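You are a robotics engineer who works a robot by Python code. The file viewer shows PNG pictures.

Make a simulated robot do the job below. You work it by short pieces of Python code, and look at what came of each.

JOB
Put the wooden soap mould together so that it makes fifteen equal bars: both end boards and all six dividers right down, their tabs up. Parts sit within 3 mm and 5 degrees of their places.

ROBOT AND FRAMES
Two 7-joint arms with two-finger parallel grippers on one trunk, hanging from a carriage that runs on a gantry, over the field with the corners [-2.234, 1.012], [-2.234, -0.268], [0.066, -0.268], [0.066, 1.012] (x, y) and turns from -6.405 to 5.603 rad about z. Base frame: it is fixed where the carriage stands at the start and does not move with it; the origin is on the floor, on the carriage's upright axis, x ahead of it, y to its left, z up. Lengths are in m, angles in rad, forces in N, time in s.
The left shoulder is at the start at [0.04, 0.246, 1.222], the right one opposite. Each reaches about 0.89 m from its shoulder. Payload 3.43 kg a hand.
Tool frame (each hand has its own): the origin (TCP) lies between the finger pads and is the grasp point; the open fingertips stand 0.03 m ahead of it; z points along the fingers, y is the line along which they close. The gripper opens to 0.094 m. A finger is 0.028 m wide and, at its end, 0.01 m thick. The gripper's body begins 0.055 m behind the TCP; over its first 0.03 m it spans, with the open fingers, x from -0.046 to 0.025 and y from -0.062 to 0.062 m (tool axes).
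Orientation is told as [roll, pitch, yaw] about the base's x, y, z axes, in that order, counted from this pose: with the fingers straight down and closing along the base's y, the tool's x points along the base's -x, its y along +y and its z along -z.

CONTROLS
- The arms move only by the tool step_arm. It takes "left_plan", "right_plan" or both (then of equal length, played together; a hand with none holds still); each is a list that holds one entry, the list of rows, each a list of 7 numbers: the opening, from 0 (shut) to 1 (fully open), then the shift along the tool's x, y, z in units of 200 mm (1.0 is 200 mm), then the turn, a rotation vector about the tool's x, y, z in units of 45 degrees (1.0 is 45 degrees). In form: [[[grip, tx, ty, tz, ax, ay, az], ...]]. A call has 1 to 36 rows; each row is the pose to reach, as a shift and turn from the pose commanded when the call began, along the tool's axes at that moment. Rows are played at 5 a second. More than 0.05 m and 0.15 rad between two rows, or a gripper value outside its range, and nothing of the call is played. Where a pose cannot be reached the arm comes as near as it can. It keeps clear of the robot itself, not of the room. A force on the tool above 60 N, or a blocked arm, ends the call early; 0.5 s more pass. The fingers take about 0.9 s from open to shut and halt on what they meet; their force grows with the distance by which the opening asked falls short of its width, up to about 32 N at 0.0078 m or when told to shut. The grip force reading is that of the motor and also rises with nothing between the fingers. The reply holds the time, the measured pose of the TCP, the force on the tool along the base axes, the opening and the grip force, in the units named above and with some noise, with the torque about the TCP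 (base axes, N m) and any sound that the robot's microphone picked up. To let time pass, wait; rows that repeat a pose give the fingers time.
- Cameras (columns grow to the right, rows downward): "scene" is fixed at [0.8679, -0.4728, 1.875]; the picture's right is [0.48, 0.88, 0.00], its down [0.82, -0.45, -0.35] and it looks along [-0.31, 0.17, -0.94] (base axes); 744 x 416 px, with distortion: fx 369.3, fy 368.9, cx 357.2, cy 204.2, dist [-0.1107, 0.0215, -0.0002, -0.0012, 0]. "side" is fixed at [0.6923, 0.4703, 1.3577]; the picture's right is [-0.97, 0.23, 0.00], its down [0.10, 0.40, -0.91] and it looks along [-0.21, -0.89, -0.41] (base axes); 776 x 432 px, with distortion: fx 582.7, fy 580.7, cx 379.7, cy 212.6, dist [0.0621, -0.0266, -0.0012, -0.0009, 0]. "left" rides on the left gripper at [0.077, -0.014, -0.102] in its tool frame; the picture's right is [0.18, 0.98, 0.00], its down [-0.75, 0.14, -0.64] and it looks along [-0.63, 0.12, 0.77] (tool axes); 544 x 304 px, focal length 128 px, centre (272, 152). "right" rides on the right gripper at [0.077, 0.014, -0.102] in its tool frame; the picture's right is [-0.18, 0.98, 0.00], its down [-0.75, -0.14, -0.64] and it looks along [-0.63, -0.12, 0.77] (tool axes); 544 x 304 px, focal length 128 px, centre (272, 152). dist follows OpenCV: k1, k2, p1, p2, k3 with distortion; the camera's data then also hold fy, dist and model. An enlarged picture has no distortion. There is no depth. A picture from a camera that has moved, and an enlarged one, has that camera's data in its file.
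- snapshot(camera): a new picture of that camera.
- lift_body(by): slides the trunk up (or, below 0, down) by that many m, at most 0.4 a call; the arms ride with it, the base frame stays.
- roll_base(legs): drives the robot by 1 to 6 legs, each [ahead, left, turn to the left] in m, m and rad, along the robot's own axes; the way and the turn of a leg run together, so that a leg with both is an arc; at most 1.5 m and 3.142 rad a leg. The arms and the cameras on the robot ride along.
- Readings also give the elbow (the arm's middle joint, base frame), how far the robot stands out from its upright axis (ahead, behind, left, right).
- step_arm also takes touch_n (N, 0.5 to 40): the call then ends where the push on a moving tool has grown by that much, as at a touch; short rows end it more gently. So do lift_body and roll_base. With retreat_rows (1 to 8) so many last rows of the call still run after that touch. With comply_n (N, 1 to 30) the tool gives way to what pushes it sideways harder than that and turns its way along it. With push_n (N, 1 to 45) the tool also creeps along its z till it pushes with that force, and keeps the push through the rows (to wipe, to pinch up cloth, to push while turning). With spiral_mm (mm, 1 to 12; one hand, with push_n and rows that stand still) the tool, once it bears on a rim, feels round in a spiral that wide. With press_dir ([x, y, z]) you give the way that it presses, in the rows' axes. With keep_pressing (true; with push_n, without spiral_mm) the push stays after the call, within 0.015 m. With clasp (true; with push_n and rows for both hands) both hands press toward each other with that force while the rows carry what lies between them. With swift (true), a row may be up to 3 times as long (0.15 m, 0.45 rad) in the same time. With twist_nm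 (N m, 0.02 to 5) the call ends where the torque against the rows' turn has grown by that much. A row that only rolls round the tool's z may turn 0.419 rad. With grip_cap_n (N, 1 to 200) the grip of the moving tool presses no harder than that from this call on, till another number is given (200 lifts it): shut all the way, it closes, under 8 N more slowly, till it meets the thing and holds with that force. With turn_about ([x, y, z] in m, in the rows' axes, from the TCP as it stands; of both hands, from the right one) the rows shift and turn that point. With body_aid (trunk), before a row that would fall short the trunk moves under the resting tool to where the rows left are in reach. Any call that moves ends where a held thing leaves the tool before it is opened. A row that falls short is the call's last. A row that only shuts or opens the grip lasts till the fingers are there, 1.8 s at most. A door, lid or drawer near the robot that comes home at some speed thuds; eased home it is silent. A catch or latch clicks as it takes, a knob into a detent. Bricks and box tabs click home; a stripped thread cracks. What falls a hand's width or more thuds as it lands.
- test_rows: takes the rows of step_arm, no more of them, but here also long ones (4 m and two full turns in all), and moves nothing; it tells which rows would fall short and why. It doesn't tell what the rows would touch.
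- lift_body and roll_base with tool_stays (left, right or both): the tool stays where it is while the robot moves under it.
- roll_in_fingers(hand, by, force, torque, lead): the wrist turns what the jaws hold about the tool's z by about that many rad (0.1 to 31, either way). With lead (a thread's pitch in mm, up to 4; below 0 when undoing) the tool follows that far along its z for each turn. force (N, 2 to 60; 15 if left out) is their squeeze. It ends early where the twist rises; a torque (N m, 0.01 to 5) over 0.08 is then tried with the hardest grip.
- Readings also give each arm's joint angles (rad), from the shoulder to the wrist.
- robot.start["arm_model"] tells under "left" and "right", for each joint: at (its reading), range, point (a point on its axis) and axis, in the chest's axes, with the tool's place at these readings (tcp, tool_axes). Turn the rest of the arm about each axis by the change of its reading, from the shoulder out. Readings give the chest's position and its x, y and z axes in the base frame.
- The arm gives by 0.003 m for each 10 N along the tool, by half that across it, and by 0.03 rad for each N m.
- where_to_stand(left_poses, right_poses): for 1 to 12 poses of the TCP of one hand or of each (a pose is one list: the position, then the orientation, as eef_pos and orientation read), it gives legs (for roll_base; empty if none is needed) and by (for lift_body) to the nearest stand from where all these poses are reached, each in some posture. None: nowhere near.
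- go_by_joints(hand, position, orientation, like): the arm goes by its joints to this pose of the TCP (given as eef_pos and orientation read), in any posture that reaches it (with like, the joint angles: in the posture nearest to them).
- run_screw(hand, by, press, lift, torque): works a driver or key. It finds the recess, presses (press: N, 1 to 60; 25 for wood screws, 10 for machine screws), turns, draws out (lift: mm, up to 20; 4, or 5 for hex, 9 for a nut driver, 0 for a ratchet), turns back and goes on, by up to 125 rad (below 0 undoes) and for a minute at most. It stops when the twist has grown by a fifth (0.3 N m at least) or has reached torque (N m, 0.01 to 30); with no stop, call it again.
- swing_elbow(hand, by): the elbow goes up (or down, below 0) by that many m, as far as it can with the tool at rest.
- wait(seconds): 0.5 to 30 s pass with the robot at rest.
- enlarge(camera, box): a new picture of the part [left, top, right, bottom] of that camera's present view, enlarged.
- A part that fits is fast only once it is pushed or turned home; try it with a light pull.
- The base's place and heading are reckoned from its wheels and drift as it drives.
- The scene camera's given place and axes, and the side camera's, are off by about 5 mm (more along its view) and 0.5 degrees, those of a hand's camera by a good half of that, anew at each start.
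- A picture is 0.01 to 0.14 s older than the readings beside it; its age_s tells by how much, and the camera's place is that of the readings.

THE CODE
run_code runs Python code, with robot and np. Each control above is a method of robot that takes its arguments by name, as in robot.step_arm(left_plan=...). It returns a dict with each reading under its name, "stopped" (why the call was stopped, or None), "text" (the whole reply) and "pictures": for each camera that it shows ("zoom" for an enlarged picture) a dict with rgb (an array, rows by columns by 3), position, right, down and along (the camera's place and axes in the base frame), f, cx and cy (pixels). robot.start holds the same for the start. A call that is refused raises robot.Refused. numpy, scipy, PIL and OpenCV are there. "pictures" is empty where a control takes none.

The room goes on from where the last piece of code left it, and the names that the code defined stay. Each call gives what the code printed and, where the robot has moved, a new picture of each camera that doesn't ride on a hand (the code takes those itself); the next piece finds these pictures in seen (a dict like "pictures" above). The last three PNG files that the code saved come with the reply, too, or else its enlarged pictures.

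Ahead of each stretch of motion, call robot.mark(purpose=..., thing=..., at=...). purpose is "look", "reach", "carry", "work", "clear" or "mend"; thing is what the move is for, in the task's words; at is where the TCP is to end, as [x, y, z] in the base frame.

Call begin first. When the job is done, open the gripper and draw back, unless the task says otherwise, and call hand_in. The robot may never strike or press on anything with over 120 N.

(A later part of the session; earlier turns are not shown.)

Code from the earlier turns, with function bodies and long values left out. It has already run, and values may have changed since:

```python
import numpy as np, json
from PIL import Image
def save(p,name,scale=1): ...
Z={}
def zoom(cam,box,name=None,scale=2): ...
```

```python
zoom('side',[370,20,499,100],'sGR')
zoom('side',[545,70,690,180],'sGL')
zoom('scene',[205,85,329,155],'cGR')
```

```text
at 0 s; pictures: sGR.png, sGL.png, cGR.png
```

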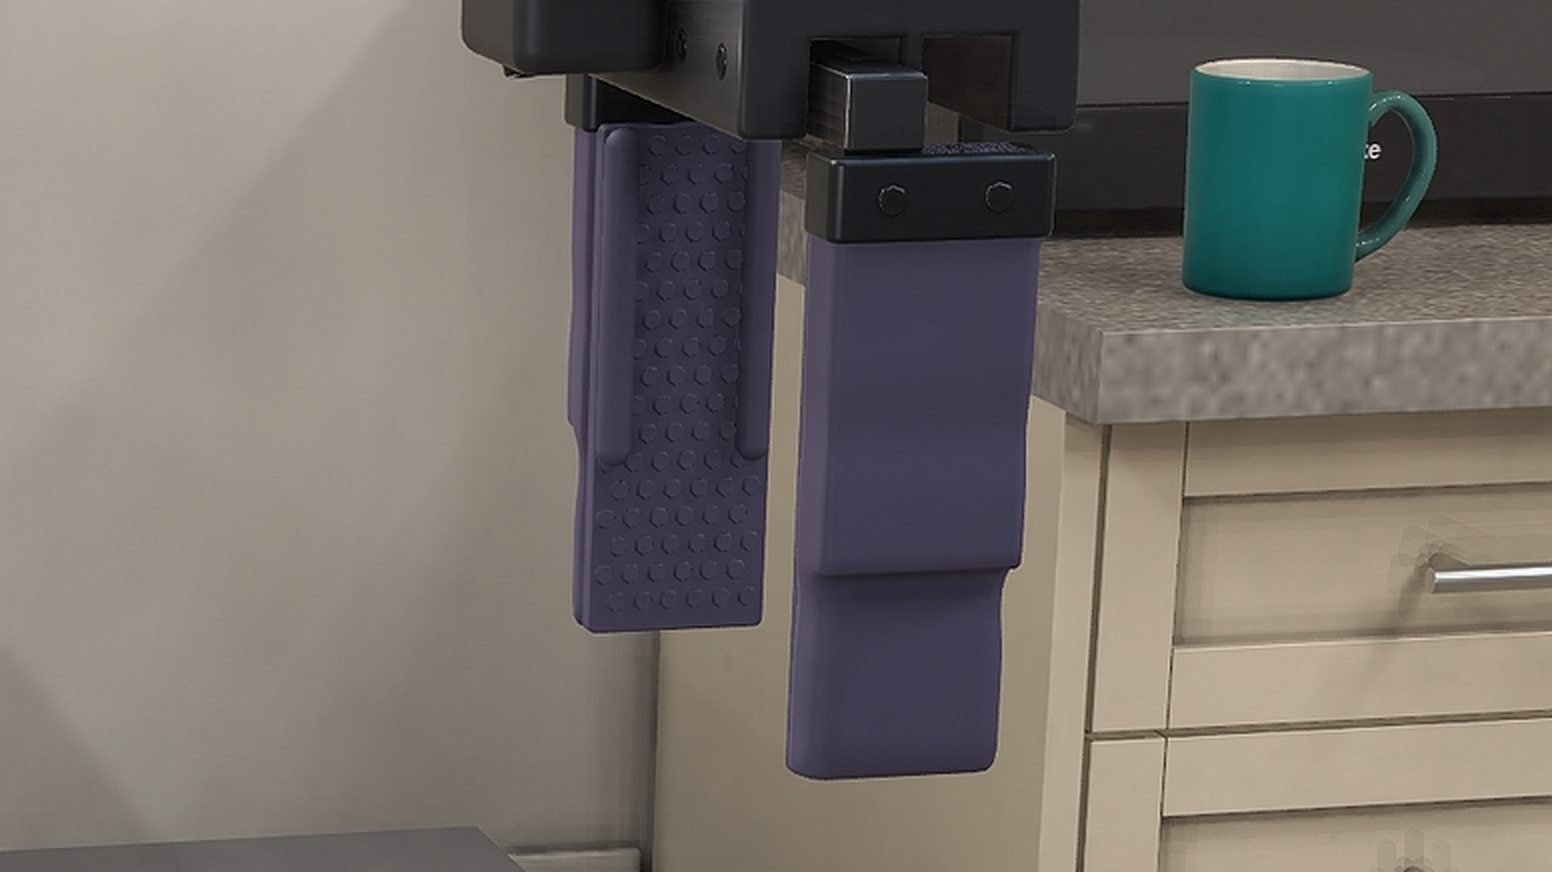

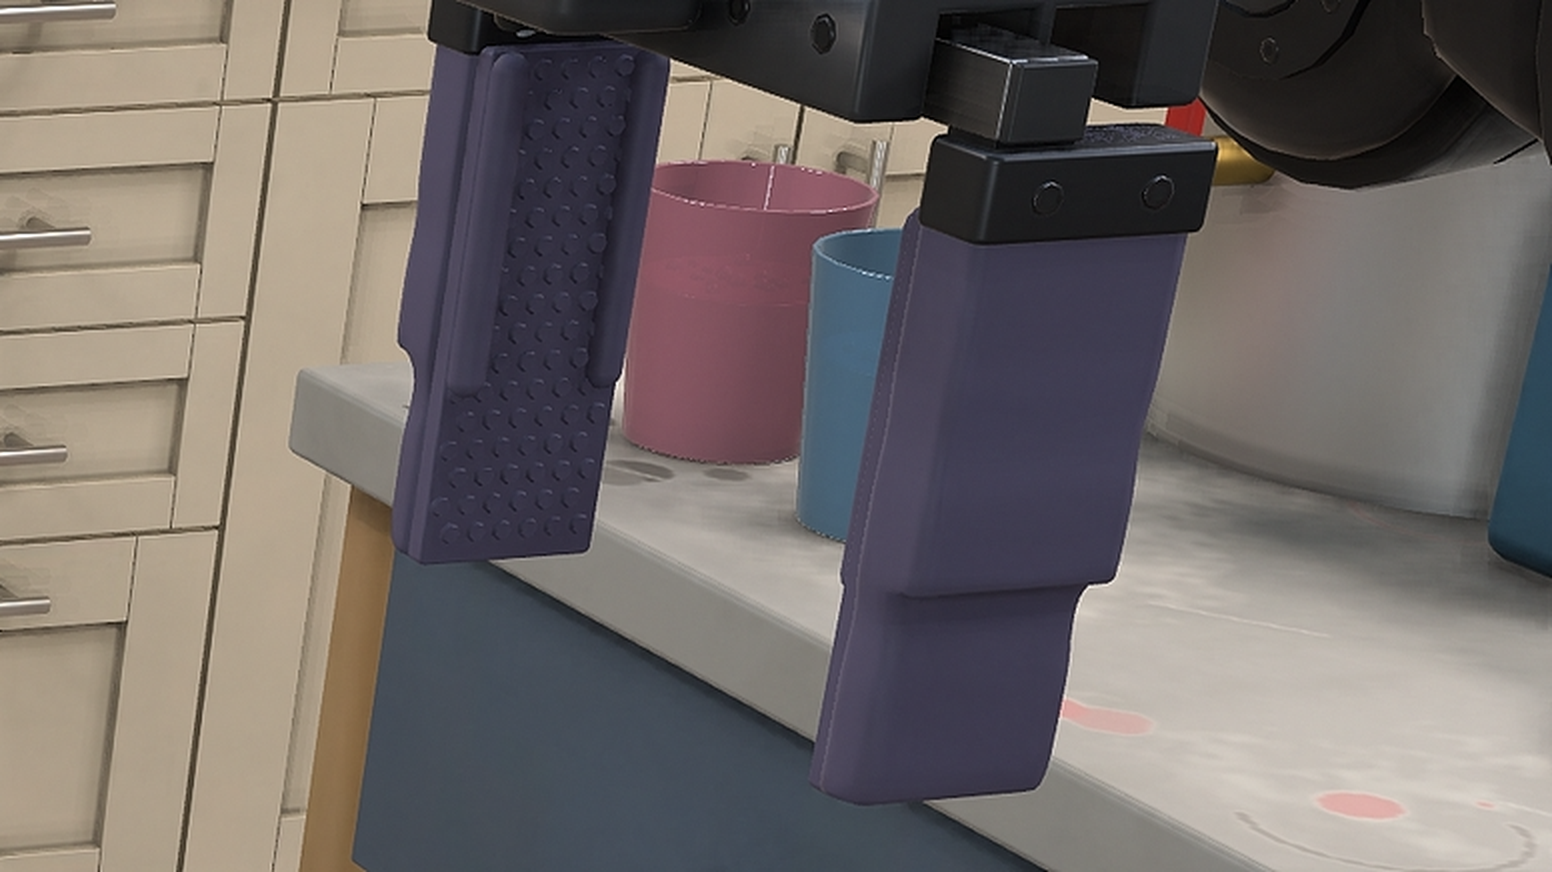

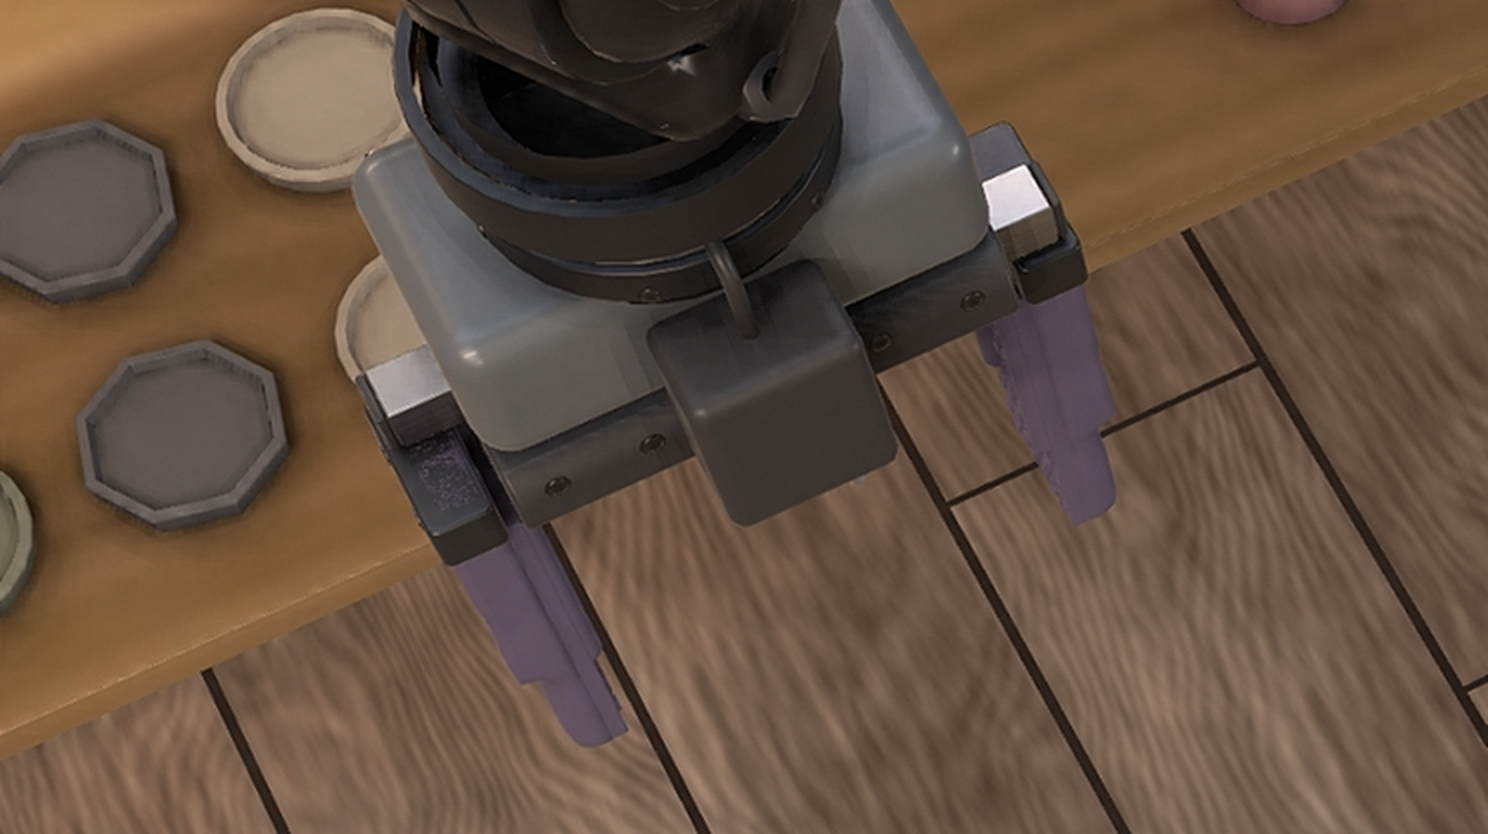

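```python
r=robot.snapshot(camera='right'); save(r['pictures']['right'],'r0.png',2.5); Z['r0']=r['pictures']['right']
print(r['text'])
r=robot.snapshot(camera='left'); save(r['pictures']['left'],'l0.png',2.5); Z['l0']=r['pictures']['left']
zoom('scene',[335,0,459,70],'cGL')
```

```text
taken
at 0 s; pictures: r0.png, l0.png, cGL.png
```

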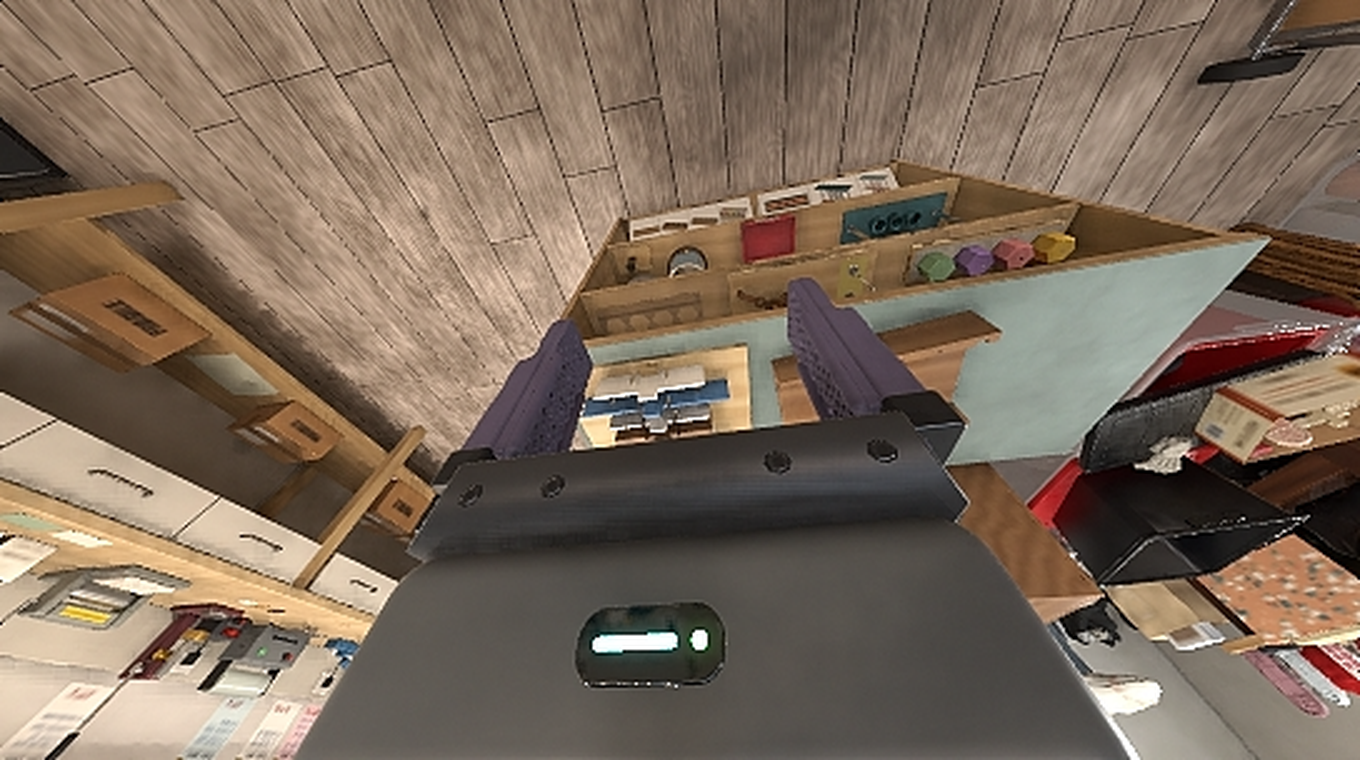

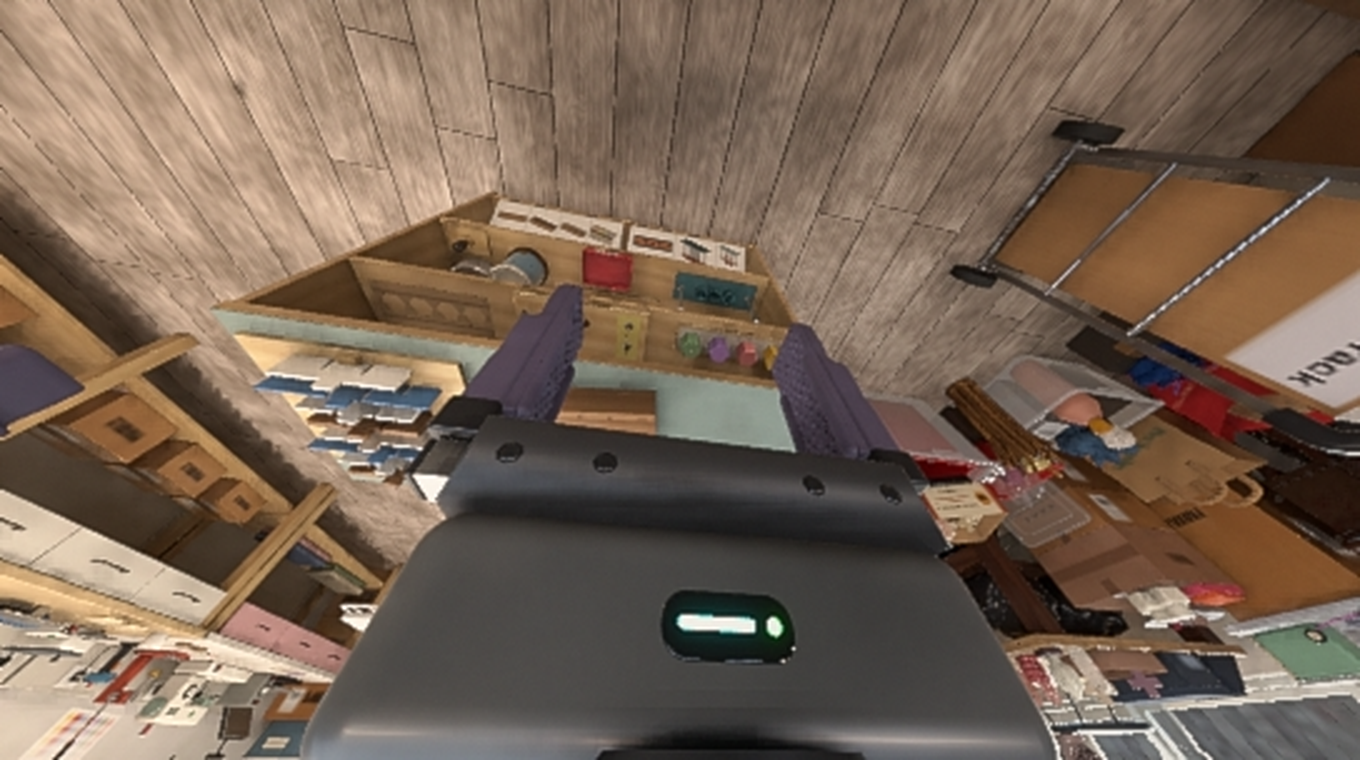

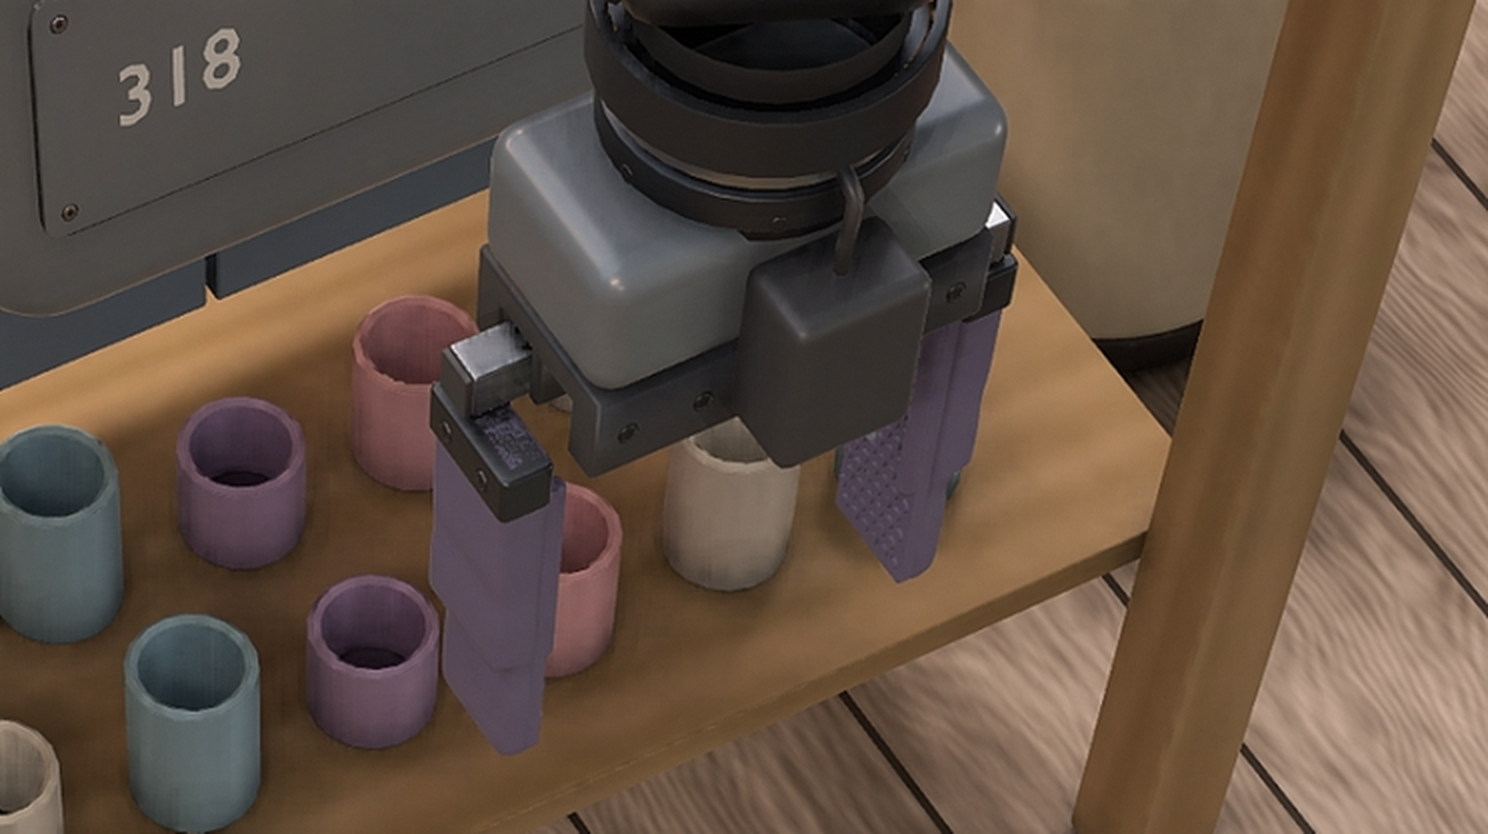

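```python
from scipy.spatial.transform import Rotation as Rot
from scipy.optimize import least_squares
R0=np.diag([-1.,1,-1])
def Rtool(o): return Rot.from_euler('xyz',o).as_matrix()@R0
def pose(r,h='right'): return np.array(r[h+'_eef_pos'],float),Rtool(r[h+'_orientation'])
def Rz(a): c,s=np.cos(a),np.sin(a); return np.array([[c,-s,0],[s,c,0],[0,0,1.]])
for k in Z:
    Z[k]['cam']={'s':'side','c':'scene','r':'right','l':'left'}[k[0]]; Z[k]['sc']=2.5 if k in('r0','l0') else 2
P={}; PR={}
def par(n,v,s=None):
    P[n]=v
    if s: PR[n]=(v,s)
for c,sp,sr in(('side',.005,.009),('scene',.005,.009),('right',.003,.005),('left',.003,.005)):
    for i in range(3): par(f'{c}_t{i}',0.,sp*(1.6 if i==2 else 1)); par(f'{c}_r{i}',0.,sr)
def camof(p,P):
    c=p['cam']; R=np.array([p['right'],p['down'],p['along']]).T
    U,_,V=np.linalg.svd(R); R=U@V
    t=np.array(p['position'])+R@np.array([P[f'{c}_t{i}'] for i in range(3)])
    R=R@Rot.from_rotvec([P[f'{c}_r{i}'] for i in range(3)]).as_matrix()
    return t,R
def proj(p,X,P_=None,cam=None):
    t,R=cam if cam else camof(p,P_ or P)
    q=(np.asarray(X)-t)@R
    return np.stack([p['f']*q[...,0]/q[...,2]+p['cx'],p['f']*q[...,1]/q[...,2]+p['cy']],-1)*p['sc']
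def ray(p,u,v):
    t,R=camof(p,P); d=R@np.array([(u/p['sc']-p['cx'])/p['f'],(v/p['sc']-p['cy'])/p['f'],1]); return t,d/np.linalg.norm(d)
def tri(obs):
    A=np.zeros((3,3));b=np.zeros(3)
    for k,u,v in obs:
        t,d=ray(Z[k],u,v); M=np.eye(3)-np.outer(d,d); A+=M;b+=M@t
    return np.linalg.solve(A,b)
def atz(k,u,v,z):
    t,d=ray(Z[k],u,v); return t+d*(z-t[2])/d[2]
print(tri([('cM1',146,698),('sM2',560,78)]),tri([('cM1',1078,32),('sM3',1124,463)]),tri([('cM2',1274,70),('sM4',579,584)]),tri([('cM2',342,796),('sM1',316,283)]))
print(tri([('cA',880,103),('sB',1080,423)]),tri([('cC',1180,319),('sA',278,516)]),tri([('cC',484,724),('sA',392,141)]))
print(tri([('cGR',972,300),('sGR',721,61)]),tri([('cGR',880,342),('sGR',681,45)]),tri([('cGL',955,292),('sGL',823,34)]))
```

```text
[ 0.63400647 -0.33092651  0.93920025] [ 0.59683169 -0.05752169  0.93875711] [ 0.78292877 -0.03253789  0.93940923] [ 0.81987647 -0.30535186  0.94001081]
[ 0.61508344 -0.43680429  0.93610863] [ 0.86829477 -0.4381349   0.93692807] [ 0.86763354 -0.60365395  0.93719246]
[ 0.41365336 -0.38926346  1.25054869] [ 0.41375872 -0.40708369  1.25057016] [ 0.33725075 -0.02549442  1.24556453]
at 0 s; pictures: none, as the robot has not moved
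```

```python
for n,v in dict(mx=.708,my=-.182,mz=.939,myaw=.135,Wo=.094,Ws=.085,Wi=.078,L=.138,p=.048,hs=.004,be=.123,he=.008,H=.055,Hb=.067).items(): par(n,v)
def M(a,b,z=0,P_=None):
    Q=P_ or P
    return np.array([Q['mx'],Q['my'],Q['mz']])+Rz(Q['myaw'])@np.array([a,b,z])
def slotb(k,s,Q):
    if k==0: return -Q['be']+s*Q['he']
    if k==5: return Q['be']+s*Q['he']
    return (k-2.5)*Q['p']+s*Q['hs']
OBS=[]
def ob(img,uv,fn,sig=1.5,tag=''): OBS.append((img,np.array(uv,float),fn,sig,tag))
def oslot(img,side,k,uv1,uv2,W='Ws',sig=1.5):
    for s,uv in((-1,uv1),(1,uv2)):
        if uv is not None: ob(img,uv,lambda Q,s=s:M(side*Q[W],slotb(k,s,Q),0,Q),sig,f'slot{side},{k},{s},{W}')
def ocorner(img,sa,sb,uv,W='Wo',z=None,sig=2): ob(img,uv,lambda Q:M(sa*Q[W],sb*Q['L'],-Q[z] if z else 0,Q),sig,f'corner{sa},{sb},{W},{z}')
ocorner('cM1',-1,-1,(146,698));ocorner('cM1',-1,1,(1078,32));ocorner('cM2',1,1,(1274,70));ocorner('cM2',1,-1,(342,796))
for k,(a,b) in enumerate([((208,698),(262,659)),((397,561),(424,542)),((556,448),(581,429)),((712,336),(736,318)),((865,225),(888,208)),((1015,118),(1064,83))]): oslot('cM1',-1,k,a,b)
for k,(a,b) in enumerate([((360,734),(411,695)),((551,588),(574,569)),((709,465),(732,447)),((865,343),(887,325)),((1018,225),(1039,208)),((1167,108),(1214,71))]): oslot('cM2',1,k,a,b)
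ocorner('sM1',1,-1,(316,283));ocorner('sM4',1,1,(579,584));ocorner('sM2',-1,-1,(560,78));ocorner('sM3',-1,1,(1124,463))
oslot('sM1',1,0,(394,315),(402,377));oslot('sM1',1,1,(422,545),(426,578));oslot('sM1',1,2,(449,765),(453,800))
oslot('sM1',1,0,(454,305),(462,367),'Wi');oslot('sM1',1,1,(484,536),(490,568),'Wi');oslot('sM1',1,2,(513,753),(519,790),'Wi')
oslot('sM4',1,3,(580,69),(584,95));oslot('sM4',1,4,(603,245),(607,274));oslot('sM4',1,5,(627,443),(636,514))
for k,(a,b) in enumerate([((517,128),(546,182)),((622,329),(638,358)),((720,518),(738,549)),((831,727),(850,762))]): oslot('sM2',-1,k,a,b)
for k,(a,b) in enumerate([((467,137),(494,192)),((568,339),(584,368)),((666,529),(682,560)),((774,740),(791,775))]): oslot('sM2',-1,k,a,b,'Wi')
oslot('sM3',-1,4,(903,171),(918,200));oslot('sM3',-1,5,(1001,358),(1037,426))
ocorner('sM4',1,1,(737,812),'Wi','H');ocorner('sM2',-1,-1,(467,408),'Wi','H');ocorner('sM3',-1,1,(1024,762),'Wi','H');ocorner('sM3',-1,1,(1128,808),'Wo','Hb',3)
ocorner('cM1',-1,1,(1078,153),'Wi','H',3);ocorner('cM1',-1,-1,(182,796),'Wi','H',3)
# boards
kind='WBWEWBWE'
for i in range(8): par(f'bx{i}',.613+.0355*i);par(f'by{i}',-.52);par(f'bw{i}',0.)
for n,v in dict(bz=.936,lW=.082,lB=.118,lE=.082,tW=.002,tB=.002,tE=.006,hE=.055).items(): par(n,v)
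def B(i,t,l,z=0,P_=None):
    Q=P_ or P
    return np.array([Q[f'bx{i}'],Q[f'by{i}'],Q['bz']])+Rz(Q[f'bw{i}'])@np.array([t,l,z])
def obb(img,i,e,uvm,uvp,z=None,sig=1.5):
    for s,uv in((-1,uvm),(1,uvp)):
        if uv is not None: ob(img,uv,lambda Q,s=s:B(i,s*Q['t'+kind[i]],e*Q['l'+kind[i]],-Q[z] if z else 0,Q),sig,f'board{i},{e},{s}')
obb('cA',0,-1,(194,461),(204,477));obb('cA',0,1,(880,103),(888,120))
obb('cA',1,-1,(114,682),(124,698));obb('cA',1,1,(1087,168),(1095,184))
obb('cA',2,-1,(326,751),(335,768));obb('cA',2,1,(1024,377),(1033,393))
obb('cB',3,-1,None,(208,539));obb('cB',3,1,None,(901,163))
obb('cB',4,-1,(260,662),(269,679));obb('cB',4,1,(960,274),(968,290))
obb('cB',5,1,(1175,344),(1183,360));obb('cB',6,1,(1116,571),(1124,587))
obb('cC',5,-1,(175,458),(184,474));obb('cC',6,-1,(390,531),(399,548));obb('cC',7,-1,None,(484,724));obb('cC',7,1,None,(1180,319))
obb('cC',7,-1,(457,671),None,sig=3);obb('cC',7,1,(1152,269),None,sig=3);obb('cB',3,-1,(185,490),None,sig=3);obb('cB',3,1,(875,117),None,sig=3)
obb('sA',7,1,None,(278,516));obb('sA',7,-1,None,(392,141));obb('sA',7,1,(393,742),(319,749),'hE',3)
obb('sA',6,1,(545,490),(522,492));obb('sA',6,-1,(624,121),(603,122))
obb('sA',5,1,(750,559),(725,561));obb('sA',5,-1,(820,43),(798,44))
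obb('sA',4,1,(975,451),(951,453));obb('sA',4,-1,(996,91),(974,92))
obb('sA',3,1,None,(1139,433));obb('sA',3,-1,None,(1138,81));obb('sA',3,1,(1233,658),(1164,664),'hE',3)
obb('sB',2,1,(676,461),(653,462));obb('sB',2,-1,(641,111),(621,112))
obb('sB',1,1,(894,526),(871,528));obb('sB',1,-1,(808,38),(788,39))
obb('sB',0,1,(1080,423),(1057,425));obb('sB',0,-1,(993,83),(973,85))
# tool features
for n,v in dict(sx=.0225,sy1=.018,sy2=.036,sz=-.063,fz=-.047,fx=.008,fy=.014).items(): par(n,v)
TP={'R0':pose(robot.start,'right'),'L0':pose(robot.start,'left')}
for n in TP:
    for i in range(3): par(f'{n}_t{i}',0.,.0004);par(f'{n}_r{i}',0.,.001)
def T(n,v,Q):
    t,R=TP[n]
    return t+np.array([Q[f'{n}_t{i}'] for i in range(3)])+Rot.from_rotvec([Q[f'{n}_r{i}'] for i in range(3)]).apply(R@np.array(v))
def oscrew(img,n,j,uv,sx=-1,sig=1.5): ob(img,uv,lambda Q:T(n,[sx*Q['sx'],np.sign(j)*Q['sy%d'%abs(j)],Q['sz']],Q),sig,f'screw{n},{j}')
for j,uv in zip((-2,-1,1,2),((557,486),(652,442),(880,342),(972,300))): oscrew('cGR','R0',j,uv)
for j,uv in zip((-2,-1,2),((627,432),(703,400),(955,292))): oscrew('cGL','L0',j,uv)
oscrew('sGR','R0',1,(681,45));oscrew('sGR','R0',2,(721,61));oscrew('sGL','L0',1,(738,8));oscrew('sGL','L0',2,(823,34))
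def ofs(img,n,sx,sy,uv,w=.094,sig=1.5): ob(img,uv,lambda Q:T(n,[sx*Q['fx'],sy*(w/2+Q['fy']),Q['fz']],Q),sig,f'fscrew{n}')
ofs('sGR','R0',-1,1,(891,200));ofs('sGR','R0',1,1,(999,197));ofs('sGL','L0',-1,1,(1047,198));ofs('sGL','L0',1,1,(1157,192))
ofs('cGL','L0',1,-1,(446,429),sig=2.5);ofs('cGL','L0',-1,-1,(482,481),sig=2.5)
def otip(img,n,sx,sy,uv,w=.094,sig=4): ob(img,uv,lambda Q:T(n,[sx*.0135,sy*w/2,.03],Q),sig,f'tip{n}')
otip('sGR','R0',-1,-1,(589,633));otip('sGR','R0',1,-1,(762,624));otip('sGL','L0',-1,-1,(419,565));otip('sGL','L0',1,-1,(589,552))
otip('cGR','R0',-1,-1,(628,732));otip('cGR','R0',-1,1,(1077,525));otip('cGL','L0',-1,1,(899,584))
def solve(free=None,show=3.0,quiet=False):
    names=[n for n in P if (free is None or free(n))]
    x0=np.array([P[n] for n in names])
    def res(x,detail=False):
        Q=dict(P);Q.update(zip(names,x)); cams={}
        out=[]
        for img,uv,fn,sig,tag in OBS:
            if img not in cams: cams[img]=camof(Z[img],Q)
            out.append((proj(Z[img],fn(Q),cam=cams[img])-uv)/sig)
        if detail: return out
        return np.concatenate(out+[[(Q[n]-PR[n][0])/PR[n][1] for n in names if n in PR]])
    s=least_squares(res,x0,x_scale=1e-3,loss='soft_l1',f_scale=2)
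    P.update(zip(names,s.x))
    C=np.linalg.pinv(s.jac.T@s.jac); SD=dict(zip(names,np.sqrt(np.diag(C))))
    d=res(s.x,True)
    print('rms',np.sqrt(np.mean(np.square(d))))
    for o,e in zip(OBS,d):
        if np.linalg.norm(e)>show: print(o[0],o[4],(e*o[3]).round(1))
    return SD
SD=solve()
print('; '.join(f'{n}={P[n]*1000:.1f}±{SD[n]*1000:.1f}' for n in P if not n.startswith(('left','right','R0','L0'))))
```

```text
rms 0.49917045358668877
side_t0=1.8±1.2; side_r0=0.1±0.4; side_t1=1.8±0.6; side_r1=-1.5±1.3; side_t2=-1.7±1.4; side_r2=-3.1±0.7; scene_t0=3.0±1.6; scene_r0=2.3±1.2; scene_t1=-1.6±1.2; scene_r1=1.8±1.8; scene_t2=4.0±1.4; scene_r2=0.8±1.3; mx=707.6±0.7; my=-176.1±0.6; mz=940.0±0.6; myaw=135.8±1.5; Wo=93.6±0.2; Ws=85.5±0.1; Wi=79.0±0.1; L=137.4±0.3; p=45.9±0.1; hs=3.6±0.1; be=118.7±0.2; he=7.5±0.1; H=44.8±0.2; Hb=57.2±0.5; bx0=616.6±0.7; by0=-513.6±0.7; bw0=-3.4±1.9; bx1=651.5±0.7; by1=-513.7±0.7; bw1=-3.6±1.7; bx2=686.4±0.7; by2=-513.9±0.8; bw2=-3.7±1.9; bx3=721.2±0.8; by3=-513.9±0.8; bw3=-5.4±2.2; bx4=756.3±0.8; by4=-514.2±0.8; bw4=-3.2±1.9; bx5=791.2±0.8; by5=-514.3±0.8; bw5=-3.7±1.7; bx6=826.1±0.9; by6=-514.5±0.9; bw6=-4.0±1.9; bx7=860.9±0.9; by7=-514.3±0.9; bw7=-3.5±2.1; bz=936.9±0.6; lW=83.2±0.2; lB=116.9±0.2; lE=82.6±0.2; tW=2.0±0.1; tB=2.0±0.1; tE=5.8±0.1; hE=44.4±0.3; sx=24.0±0.2; sy1=21.5±0.2; sy2=39.3±0.2; sz=-63.8±0.3; fz=-48.5±0.3; fx=7.5±0.1; fy=16.3±0.4
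at 0 s; pictures: none, as the robot has not moved
```

```python
print('tab',tri([('cA',583,237),('sB',1037,187)]),tri([('cA',592,252),('sB',1015,188)]),tri([('cC',872,443),('sA',376,256)]))
for u,v in((487,306),(592,252)): print(atz('cA',u,v,.954))
print('rail',tri([('cC',925,536),('sA',437,505)]), tri([('cA',636,305),('sB',1024,430)]))
my=P['myaw']
def mp(a,b,z): return list(M(a,b,0)[:2])+[z]
poses=[[P['bx0'],P['by0'],.96,0,0,np.pi/2],[P['bx7'],P['by7'],.96,0,0,np.pi/2],[P['bx7'],P['by7'],1.04,0,0,np.pi/2],
 mp(0,-.119,.96)+[0,0,my],mp(0,-.119,1.04)+[0,0,my],mp(0,.119,.96)+[0,0,my+np.pi],mp(0,.119,1.04)+[0,0,my+np.pi],mp(.027,0,.96)+[0,0,my+np.pi/2]]
r=robot.where_to_stand(right_poses=poses); print(r['text'] if r else r)
AM=robot.start['arm_model']['right']
def fk(q):
    R=np.eye(3);t=np.zeros(3);pts=[]
    for i in range(7):
        a=np.array(AM['axis'][i]);a/=np.linalg.norm(a);p=np.array(AM['point'][i])
        pts.append(R@p+t)
        Ri=Rot.from_rotvec(a*(q[i]-AM['at'][i])).as_matrix()
        t=R@(p-Ri@p)+t;R=R@Ri
    return R@np.array(AM['tcp'])+t,R@np.array(AM['tool_axes']).T,pts
lo,hi=np.array(AM['range']).T
def ik(pos,yaw,stand,q0,w=.02):
    x,y,h,z=stand
    p=Rz(-h)@(np.array(pos)-[x,y,z]);Rt=Rz(yaw-h)@R0
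    mid=(lo+hi)/2;half=(hi-lo)/2
    def f(q):
        t,R,_=fk(q)
        return np.r_[(t-p)*10,Rot.from_matrix(R@Rt.T).as_rotvec()*3,w*((q-mid)/half)[:6]**3]
    s=least_squares(f,np.clip(q0,lo+1e-3,hi-1e-3),bounds=(lo,hi))
    return s.x,np.linalg.norm(s.fun[:6])
q0=np.array(AM['at'])
for stand in[(.06,-.2,.6,1.222),(.06,-.2,.8,1.222),(.06,-.2,1.0,1.222),(.06,-.2,.8,1.35),(.06,-.25,.8,1.35),(.06,-.2,1.1,1.35)]:
    print(stand)
    for ps in poses:
        q=q0.copy();q[6]=2.16-(ps[5]-stand[2])-.8
        q,e=ik(ps[:3],ps[5],stand,q);print('  ',q.round(2),round(e,3))
```

```text
tab [ 0.61443628 -0.50114513  0.95298325] [ 0.61848496 -0.50084664  0.9532947 ] [ 0.8569227  -0.50055032  0.95326338]
[ 0.61859219 -0.52579037  0.954     ]
[ 0.61881583 -0.50081581  0.954     ]
rail [ 0.86662622 -0.50303536  0.90198896] [ 0.62044421 -0.4990975   0.90444425]
legs: [[0.0663, -0.265, 0.0], [0.0, 0.0, 1.047]]
by: 0.0
(0.06, -0.2, 0.6, 1.222)
   [ 0.18  2.1  -0.68  2.02 -0.93  0.28  0.91] 0.0
   [-1.04  2.33 -0.12  0.93 -0.49  0.96  0.98] 0.0
   [-0.89  2.38 -0.18  0.92 -0.64  1.06  0.87] 0.0
   [-0.83  2.31  0.37  1.65 -0.93  0.43  2.7 ] 0.0
   [-0.65  2.35  0.34  1.65 -1.05  0.56  2.66] 0.0
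   [-1.15  2.57  0.9   1.51 -1.07  0.35 -0.18] 0.399
   [-1.15  2.57  1.12  1.41 -1.35  0.37 -0.3 ] 0.289
   [-1.06  2.54  0.61  1.42 -0.98  0.5   1.24] 0.0
(0.06, -0.2, 0.8, 1.222)
   [ 0.63  2.26 -1.22  2.08 -0.92  0.26  0.82] 0.0
   [-0.67  2.07 -0.34  1.03 -0.72  0.83  0.75] 0.0
   [-0.52  2.17 -0.45  1.03 -0.81  0.94  0.69] 0.0
   [-0.42  2.11 -0.06  1.8  -0.95  0.36  2.68] 0.0
   [-0.24  2.21 -0.1   1.81 -1.03  0.51  2.67] 0.0
   [-1.    2.48  0.6   1.58 -0.97  0.44 -0.07] 0.0
   [-0.84  2.5   0.59  1.58 -1.08  0.56 -0.11] 0.0
   [-0.81  2.3   0.34  1.64 -0.93  0.43  1.3 ] 0.0
(0.06, -0.2, 1.0, 1.222)
   [ 0.7   2.49 -1.56  2.09 -0.75  0.3   0.74] 0.0
   [-0.04  1.98 -0.99  1.09 -0.73  0.79  0.68] 0.0
   [-0.04  2.11 -0.99  1.1  -0.8   0.91  0.63] 0.0
   [ 0.17  2.1  -0.72  1.91 -0.92  0.33  2.65] 0.0
   [ 0.25  2.23 -0.65  1.93 -1.03  0.48  2.63] 0.0
   [-0.72  2.25  0.3   1.77 -0.94  0.37 -0.03] 0.0
   [-0.53  2.29  0.27  1.78 -1.05  0.51 -0.06] 0.0
   [-0.38  2.1  -0.11  1.8  -0.95  0.36  1.28] 0.0
(0.06, -0.2, 0.8, 1.35)
   [ 0.32  2.01 -1.32  1.95 -0.55  0.1   0.87] 0.0
   [-1.15  2.04 -0.2   0.96 -0.24  0.77  1.09] 0.042
   [-0.82  2.03 -0.27  1.02 -0.59  0.8   0.84] 0.0
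   [-0.89  2.08  0.1   1.68 -0.7   0.22  2.72] 0.0
   [-0.57  2.06  0.    1.77 -0.89  0.29  2.68] 0.0
   [-1.15  2.57  0.39  1.57 -0.59  0.33  0.06] 0.21
   [-1.1   2.49  0.59  1.55 -0.89  0.39 -0.06] 0.0
   [-1.14  2.35  0.34  1.53 -0.66  0.33  1.37] 0.0
(0.06, -0.25, 0.8, 1.35)
   [ 0.3   1.96 -1.18  2.01 -0.66  0.03  0.96] 0.0
   [-1.15  2.11 -0.16  1.03 -0.26  0.73  1.16] 0.023
   [-0.84  2.08 -0.18  1.08 -0.64  0.74  0.89] 0.0
   [-1.    2.19  0.2   1.66 -0.67  0.25  2.83] 0.0
   [-0.74  2.15  0.17  1.74 -0.86  0.31  2.79] 0.0
   [-1.15  2.57  0.47  1.56 -0.62  0.32  0.07] 0.502
   [-1.15  2.57  0.66  1.46 -0.91  0.41 -0.04] 0.117
   [-1.15  2.57  0.2   1.48 -0.46  0.43  1.57] 0.012
(0.06, -0.2, 1.1, 1.35)
   [-0.25  2.08 -1.68  1.94  0.35  0.15  1.1 ] 0.0
   [ 0.03  1.76 -1.38  0.99 -0.31  0.75  0.92] 0.0
   [ 0.24  1.92 -1.4   1.08 -0.57  0.77  0.74] 0.0
   [ 0.22  1.92 -1.09  1.82 -0.67  0.15  2.62] 0.0
   [ 0.37  2.08 -1.07  1.92 -0.82  0.24  2.62] 0.0
   [-0.96  2.16  0.18  1.73 -0.68  0.2  -0.  ] 0.0
   [-0.67  2.12  0.13  1.82 -0.88  0.27 -0.04] 0.0
   [ 0.21  1.57 -0.61  1.66 -1.17 -0.03  1.05] 0.0
at 0 s; pictures: scene, side
```

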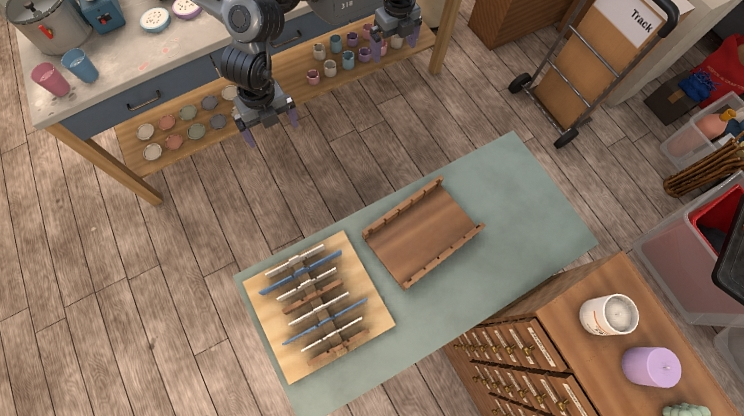

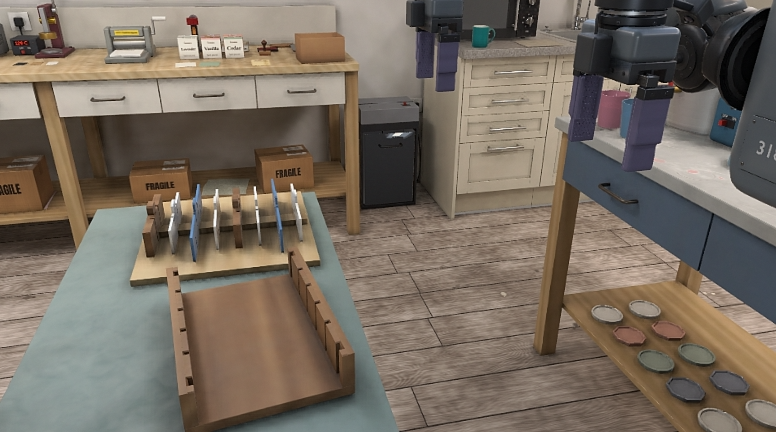

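```python
def zoomv(cam,box,name,scale=2):
    p=zoom(cam,box,name,scale);p['cam']=cam;p['sc']=scale;return p
zoomv('scene',[0,0,330,160],'cK');zoomv('side',[520,0,776,260],'sK');zoomv('scene',[230,0,480,100],'cK2')
```

```text
at 0 s; pictures: cK.png, sK.png, cK2.png
```

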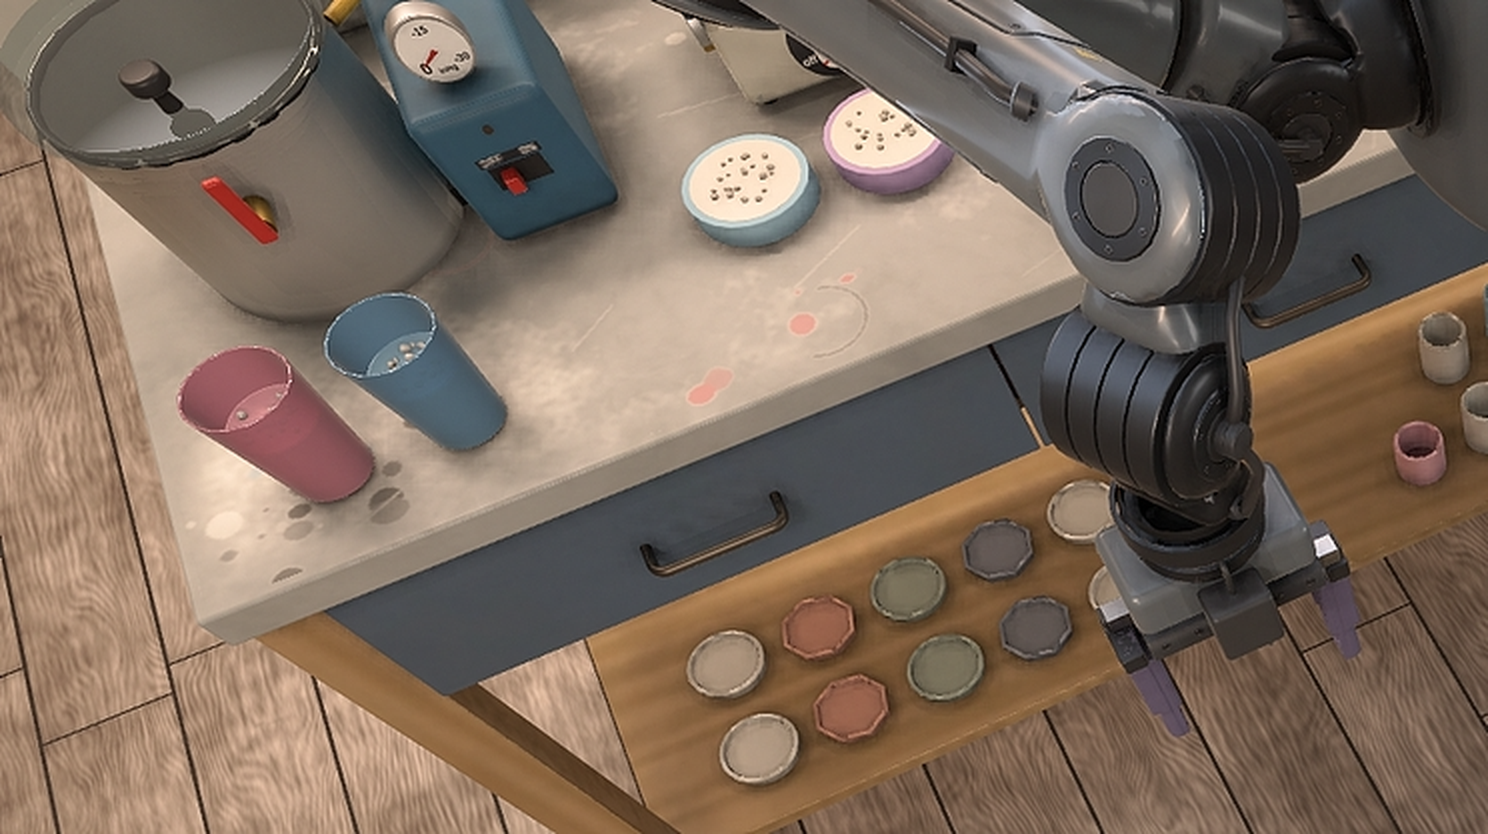

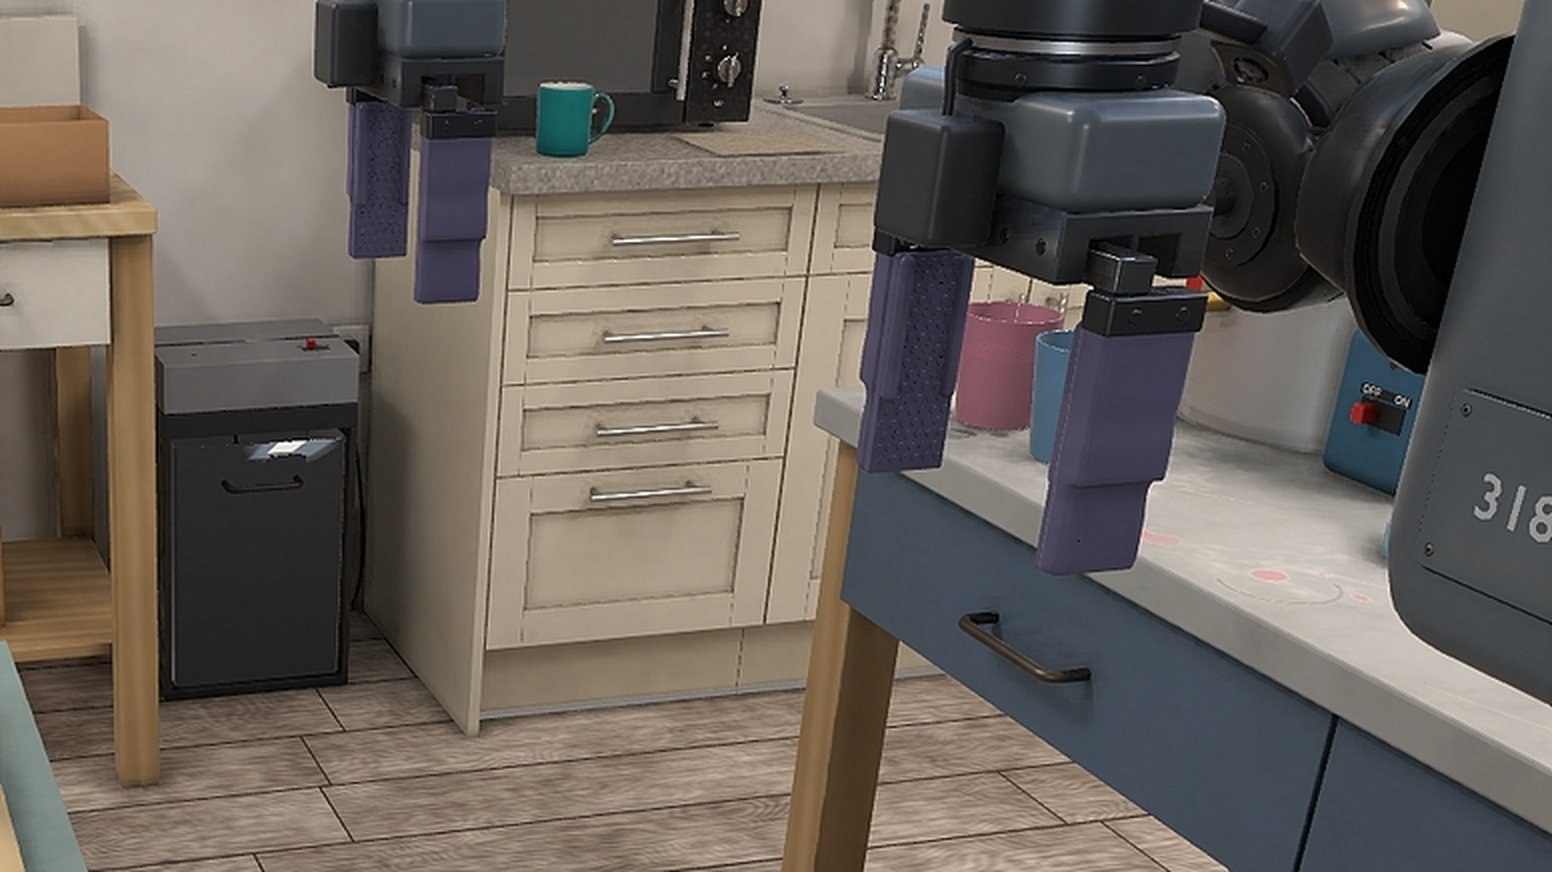

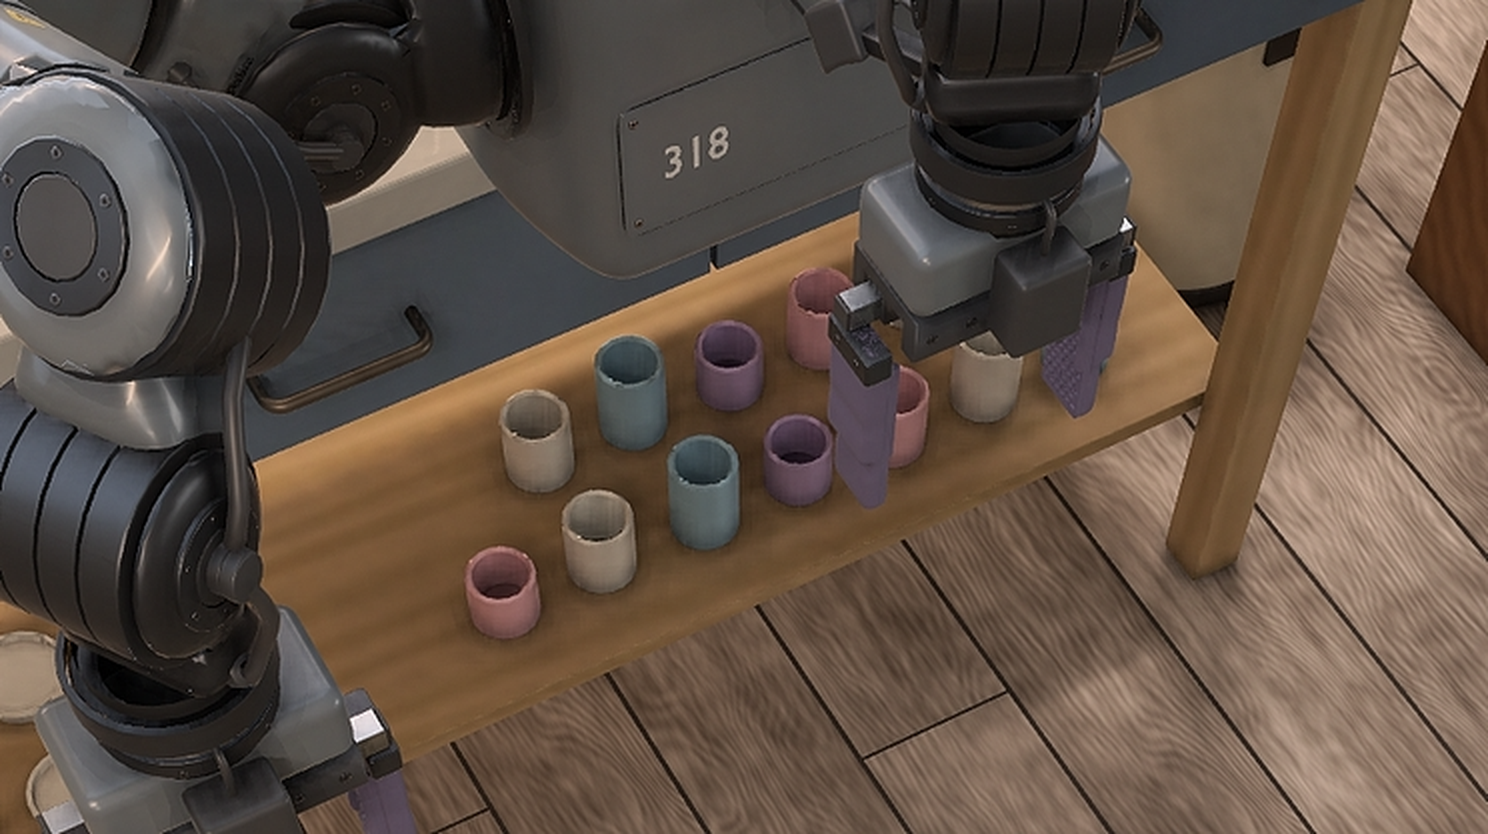

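```python
c=tri([('cK',200,622),('sK',817,392)]);print('counter corner',c)
print('edge',atz('cK',1075,280,c[2]),atz('cK2',465,157,c[2]))
print('plate screw',tri([('cK2',639,222),('sK',1428,549)]),'trunk low corner',tri([('cK2',610,275),('sK',1400,620)]))
print('switch',tri([('cK',514,180),('sK',1362,412)]))
for n,uv in dict(bowl1=(760,240),bowl2=(890,190),box=(765,100),cup=(470,440)).items(): print(n,atz('cK',*uv,c[2]))
im=Image.fromarray(seen['scene']['rgb']).crop((150,0,480,60)).resize((1650,300),Image.LANCZOS);im.save('t.png')
```

```text
counter corner [-0.2436901  -1.12446263  0.87754886]
edge [-0.24270427 -0.38208369  0.87754886] [-0.24632086 -0.06780844  0.87754886]
plate screw [ 0.08976457 -0.10522692  1.10684531] trunk low corner [ 0.0798344  -0.11830626  1.07245931]
switch [-0.50167304 -0.7660192   0.94125923]
bowl1 [-0.421133   -0.6117551   0.87754886]
bowl2 [-0.42242719 -0.49009942  0.87754886]
box [-0.58583487 -0.55529519  0.87754886]
cup [-0.32363677 -0.892648    0.87754886]
at 0 s; pictures: t.png
```

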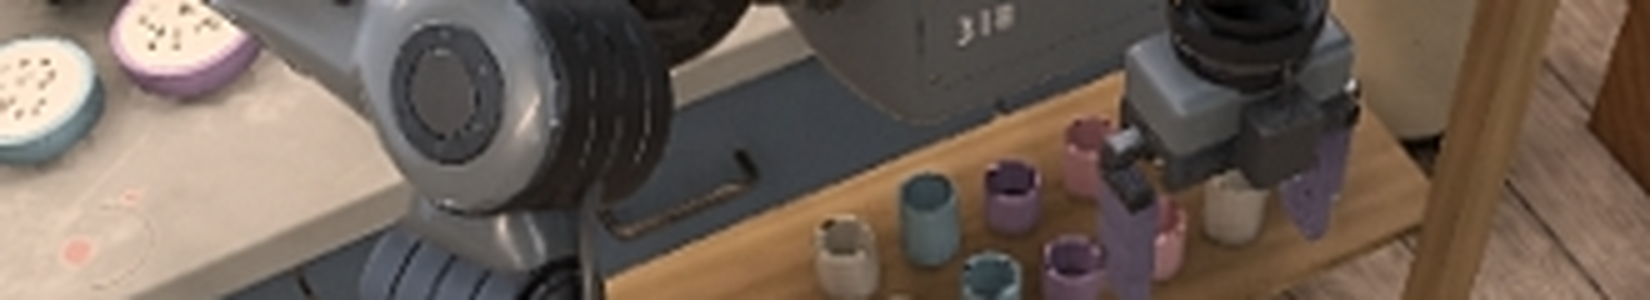

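```python
th=1.0;A=np.array([[np.sin(th),-(1-np.cos(th))],[1-np.cos(th),np.sin(th)]])/th
v=np.linalg.solve(A,[.058,-.205]);print(v)
robot.mark(purpose='reach',thing='first end board',at=[P['bx3'],P['by3'],.958])
r=robot.roll_base(legs=[[float(v[0]),float(v[1]),th]]);print(r['text'])
```

```text
[-0.04941586 -0.21662499]
time_s: 3.0
left_eef_pos: [0.2799, 0.0265, 1.1823]
left_orientation: [0.002, 0.002, 0.999]
left_force: [0.1, -0.2, 0.3]
left_moment: [-0.02, -0.01, -0.01]
left_gripper_width: 0.0938
left_finger_force: 0.0
left_joint angles: [2.553, 0.061, -1.806, 1.915, -0.998, 0.855, -2.717]
left_elbow: [-0.0124, 0.1214, 1.4976]
right_eef_pos: [0.625, -0.1054, 1.1862]
right_orientation: [0.0, 0.001, 1.0]
right_force: [0.2, 0.1, 0.8]
right_moment: [0.01, 0.0, -0.02]
right_gripper_width: 0.0943
right_finger_force: 0.1
right_joint angles: [-0.14, 2.293, 0.344, 1.922, -1.421, 0.716, 2.159]
right_elbow: [0.5278, -0.3875, 1.4453]
trunk travel left (down, up): [-0.375, 0.406]
robot x, y, heading: [0.0604, -0.2062, 1.0]
stands out: [0.445, 0.094, 0.312, 0.577]
chest position: [0.0578, -0.206, 1.2223]
chest axes: [[0.5406, 0.8413, -0.0001], [-0.8413, 0.5406, 0.0003], [0.0003, -0.0001, 1.0]]
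at 3 s; pictures: scene, side
```

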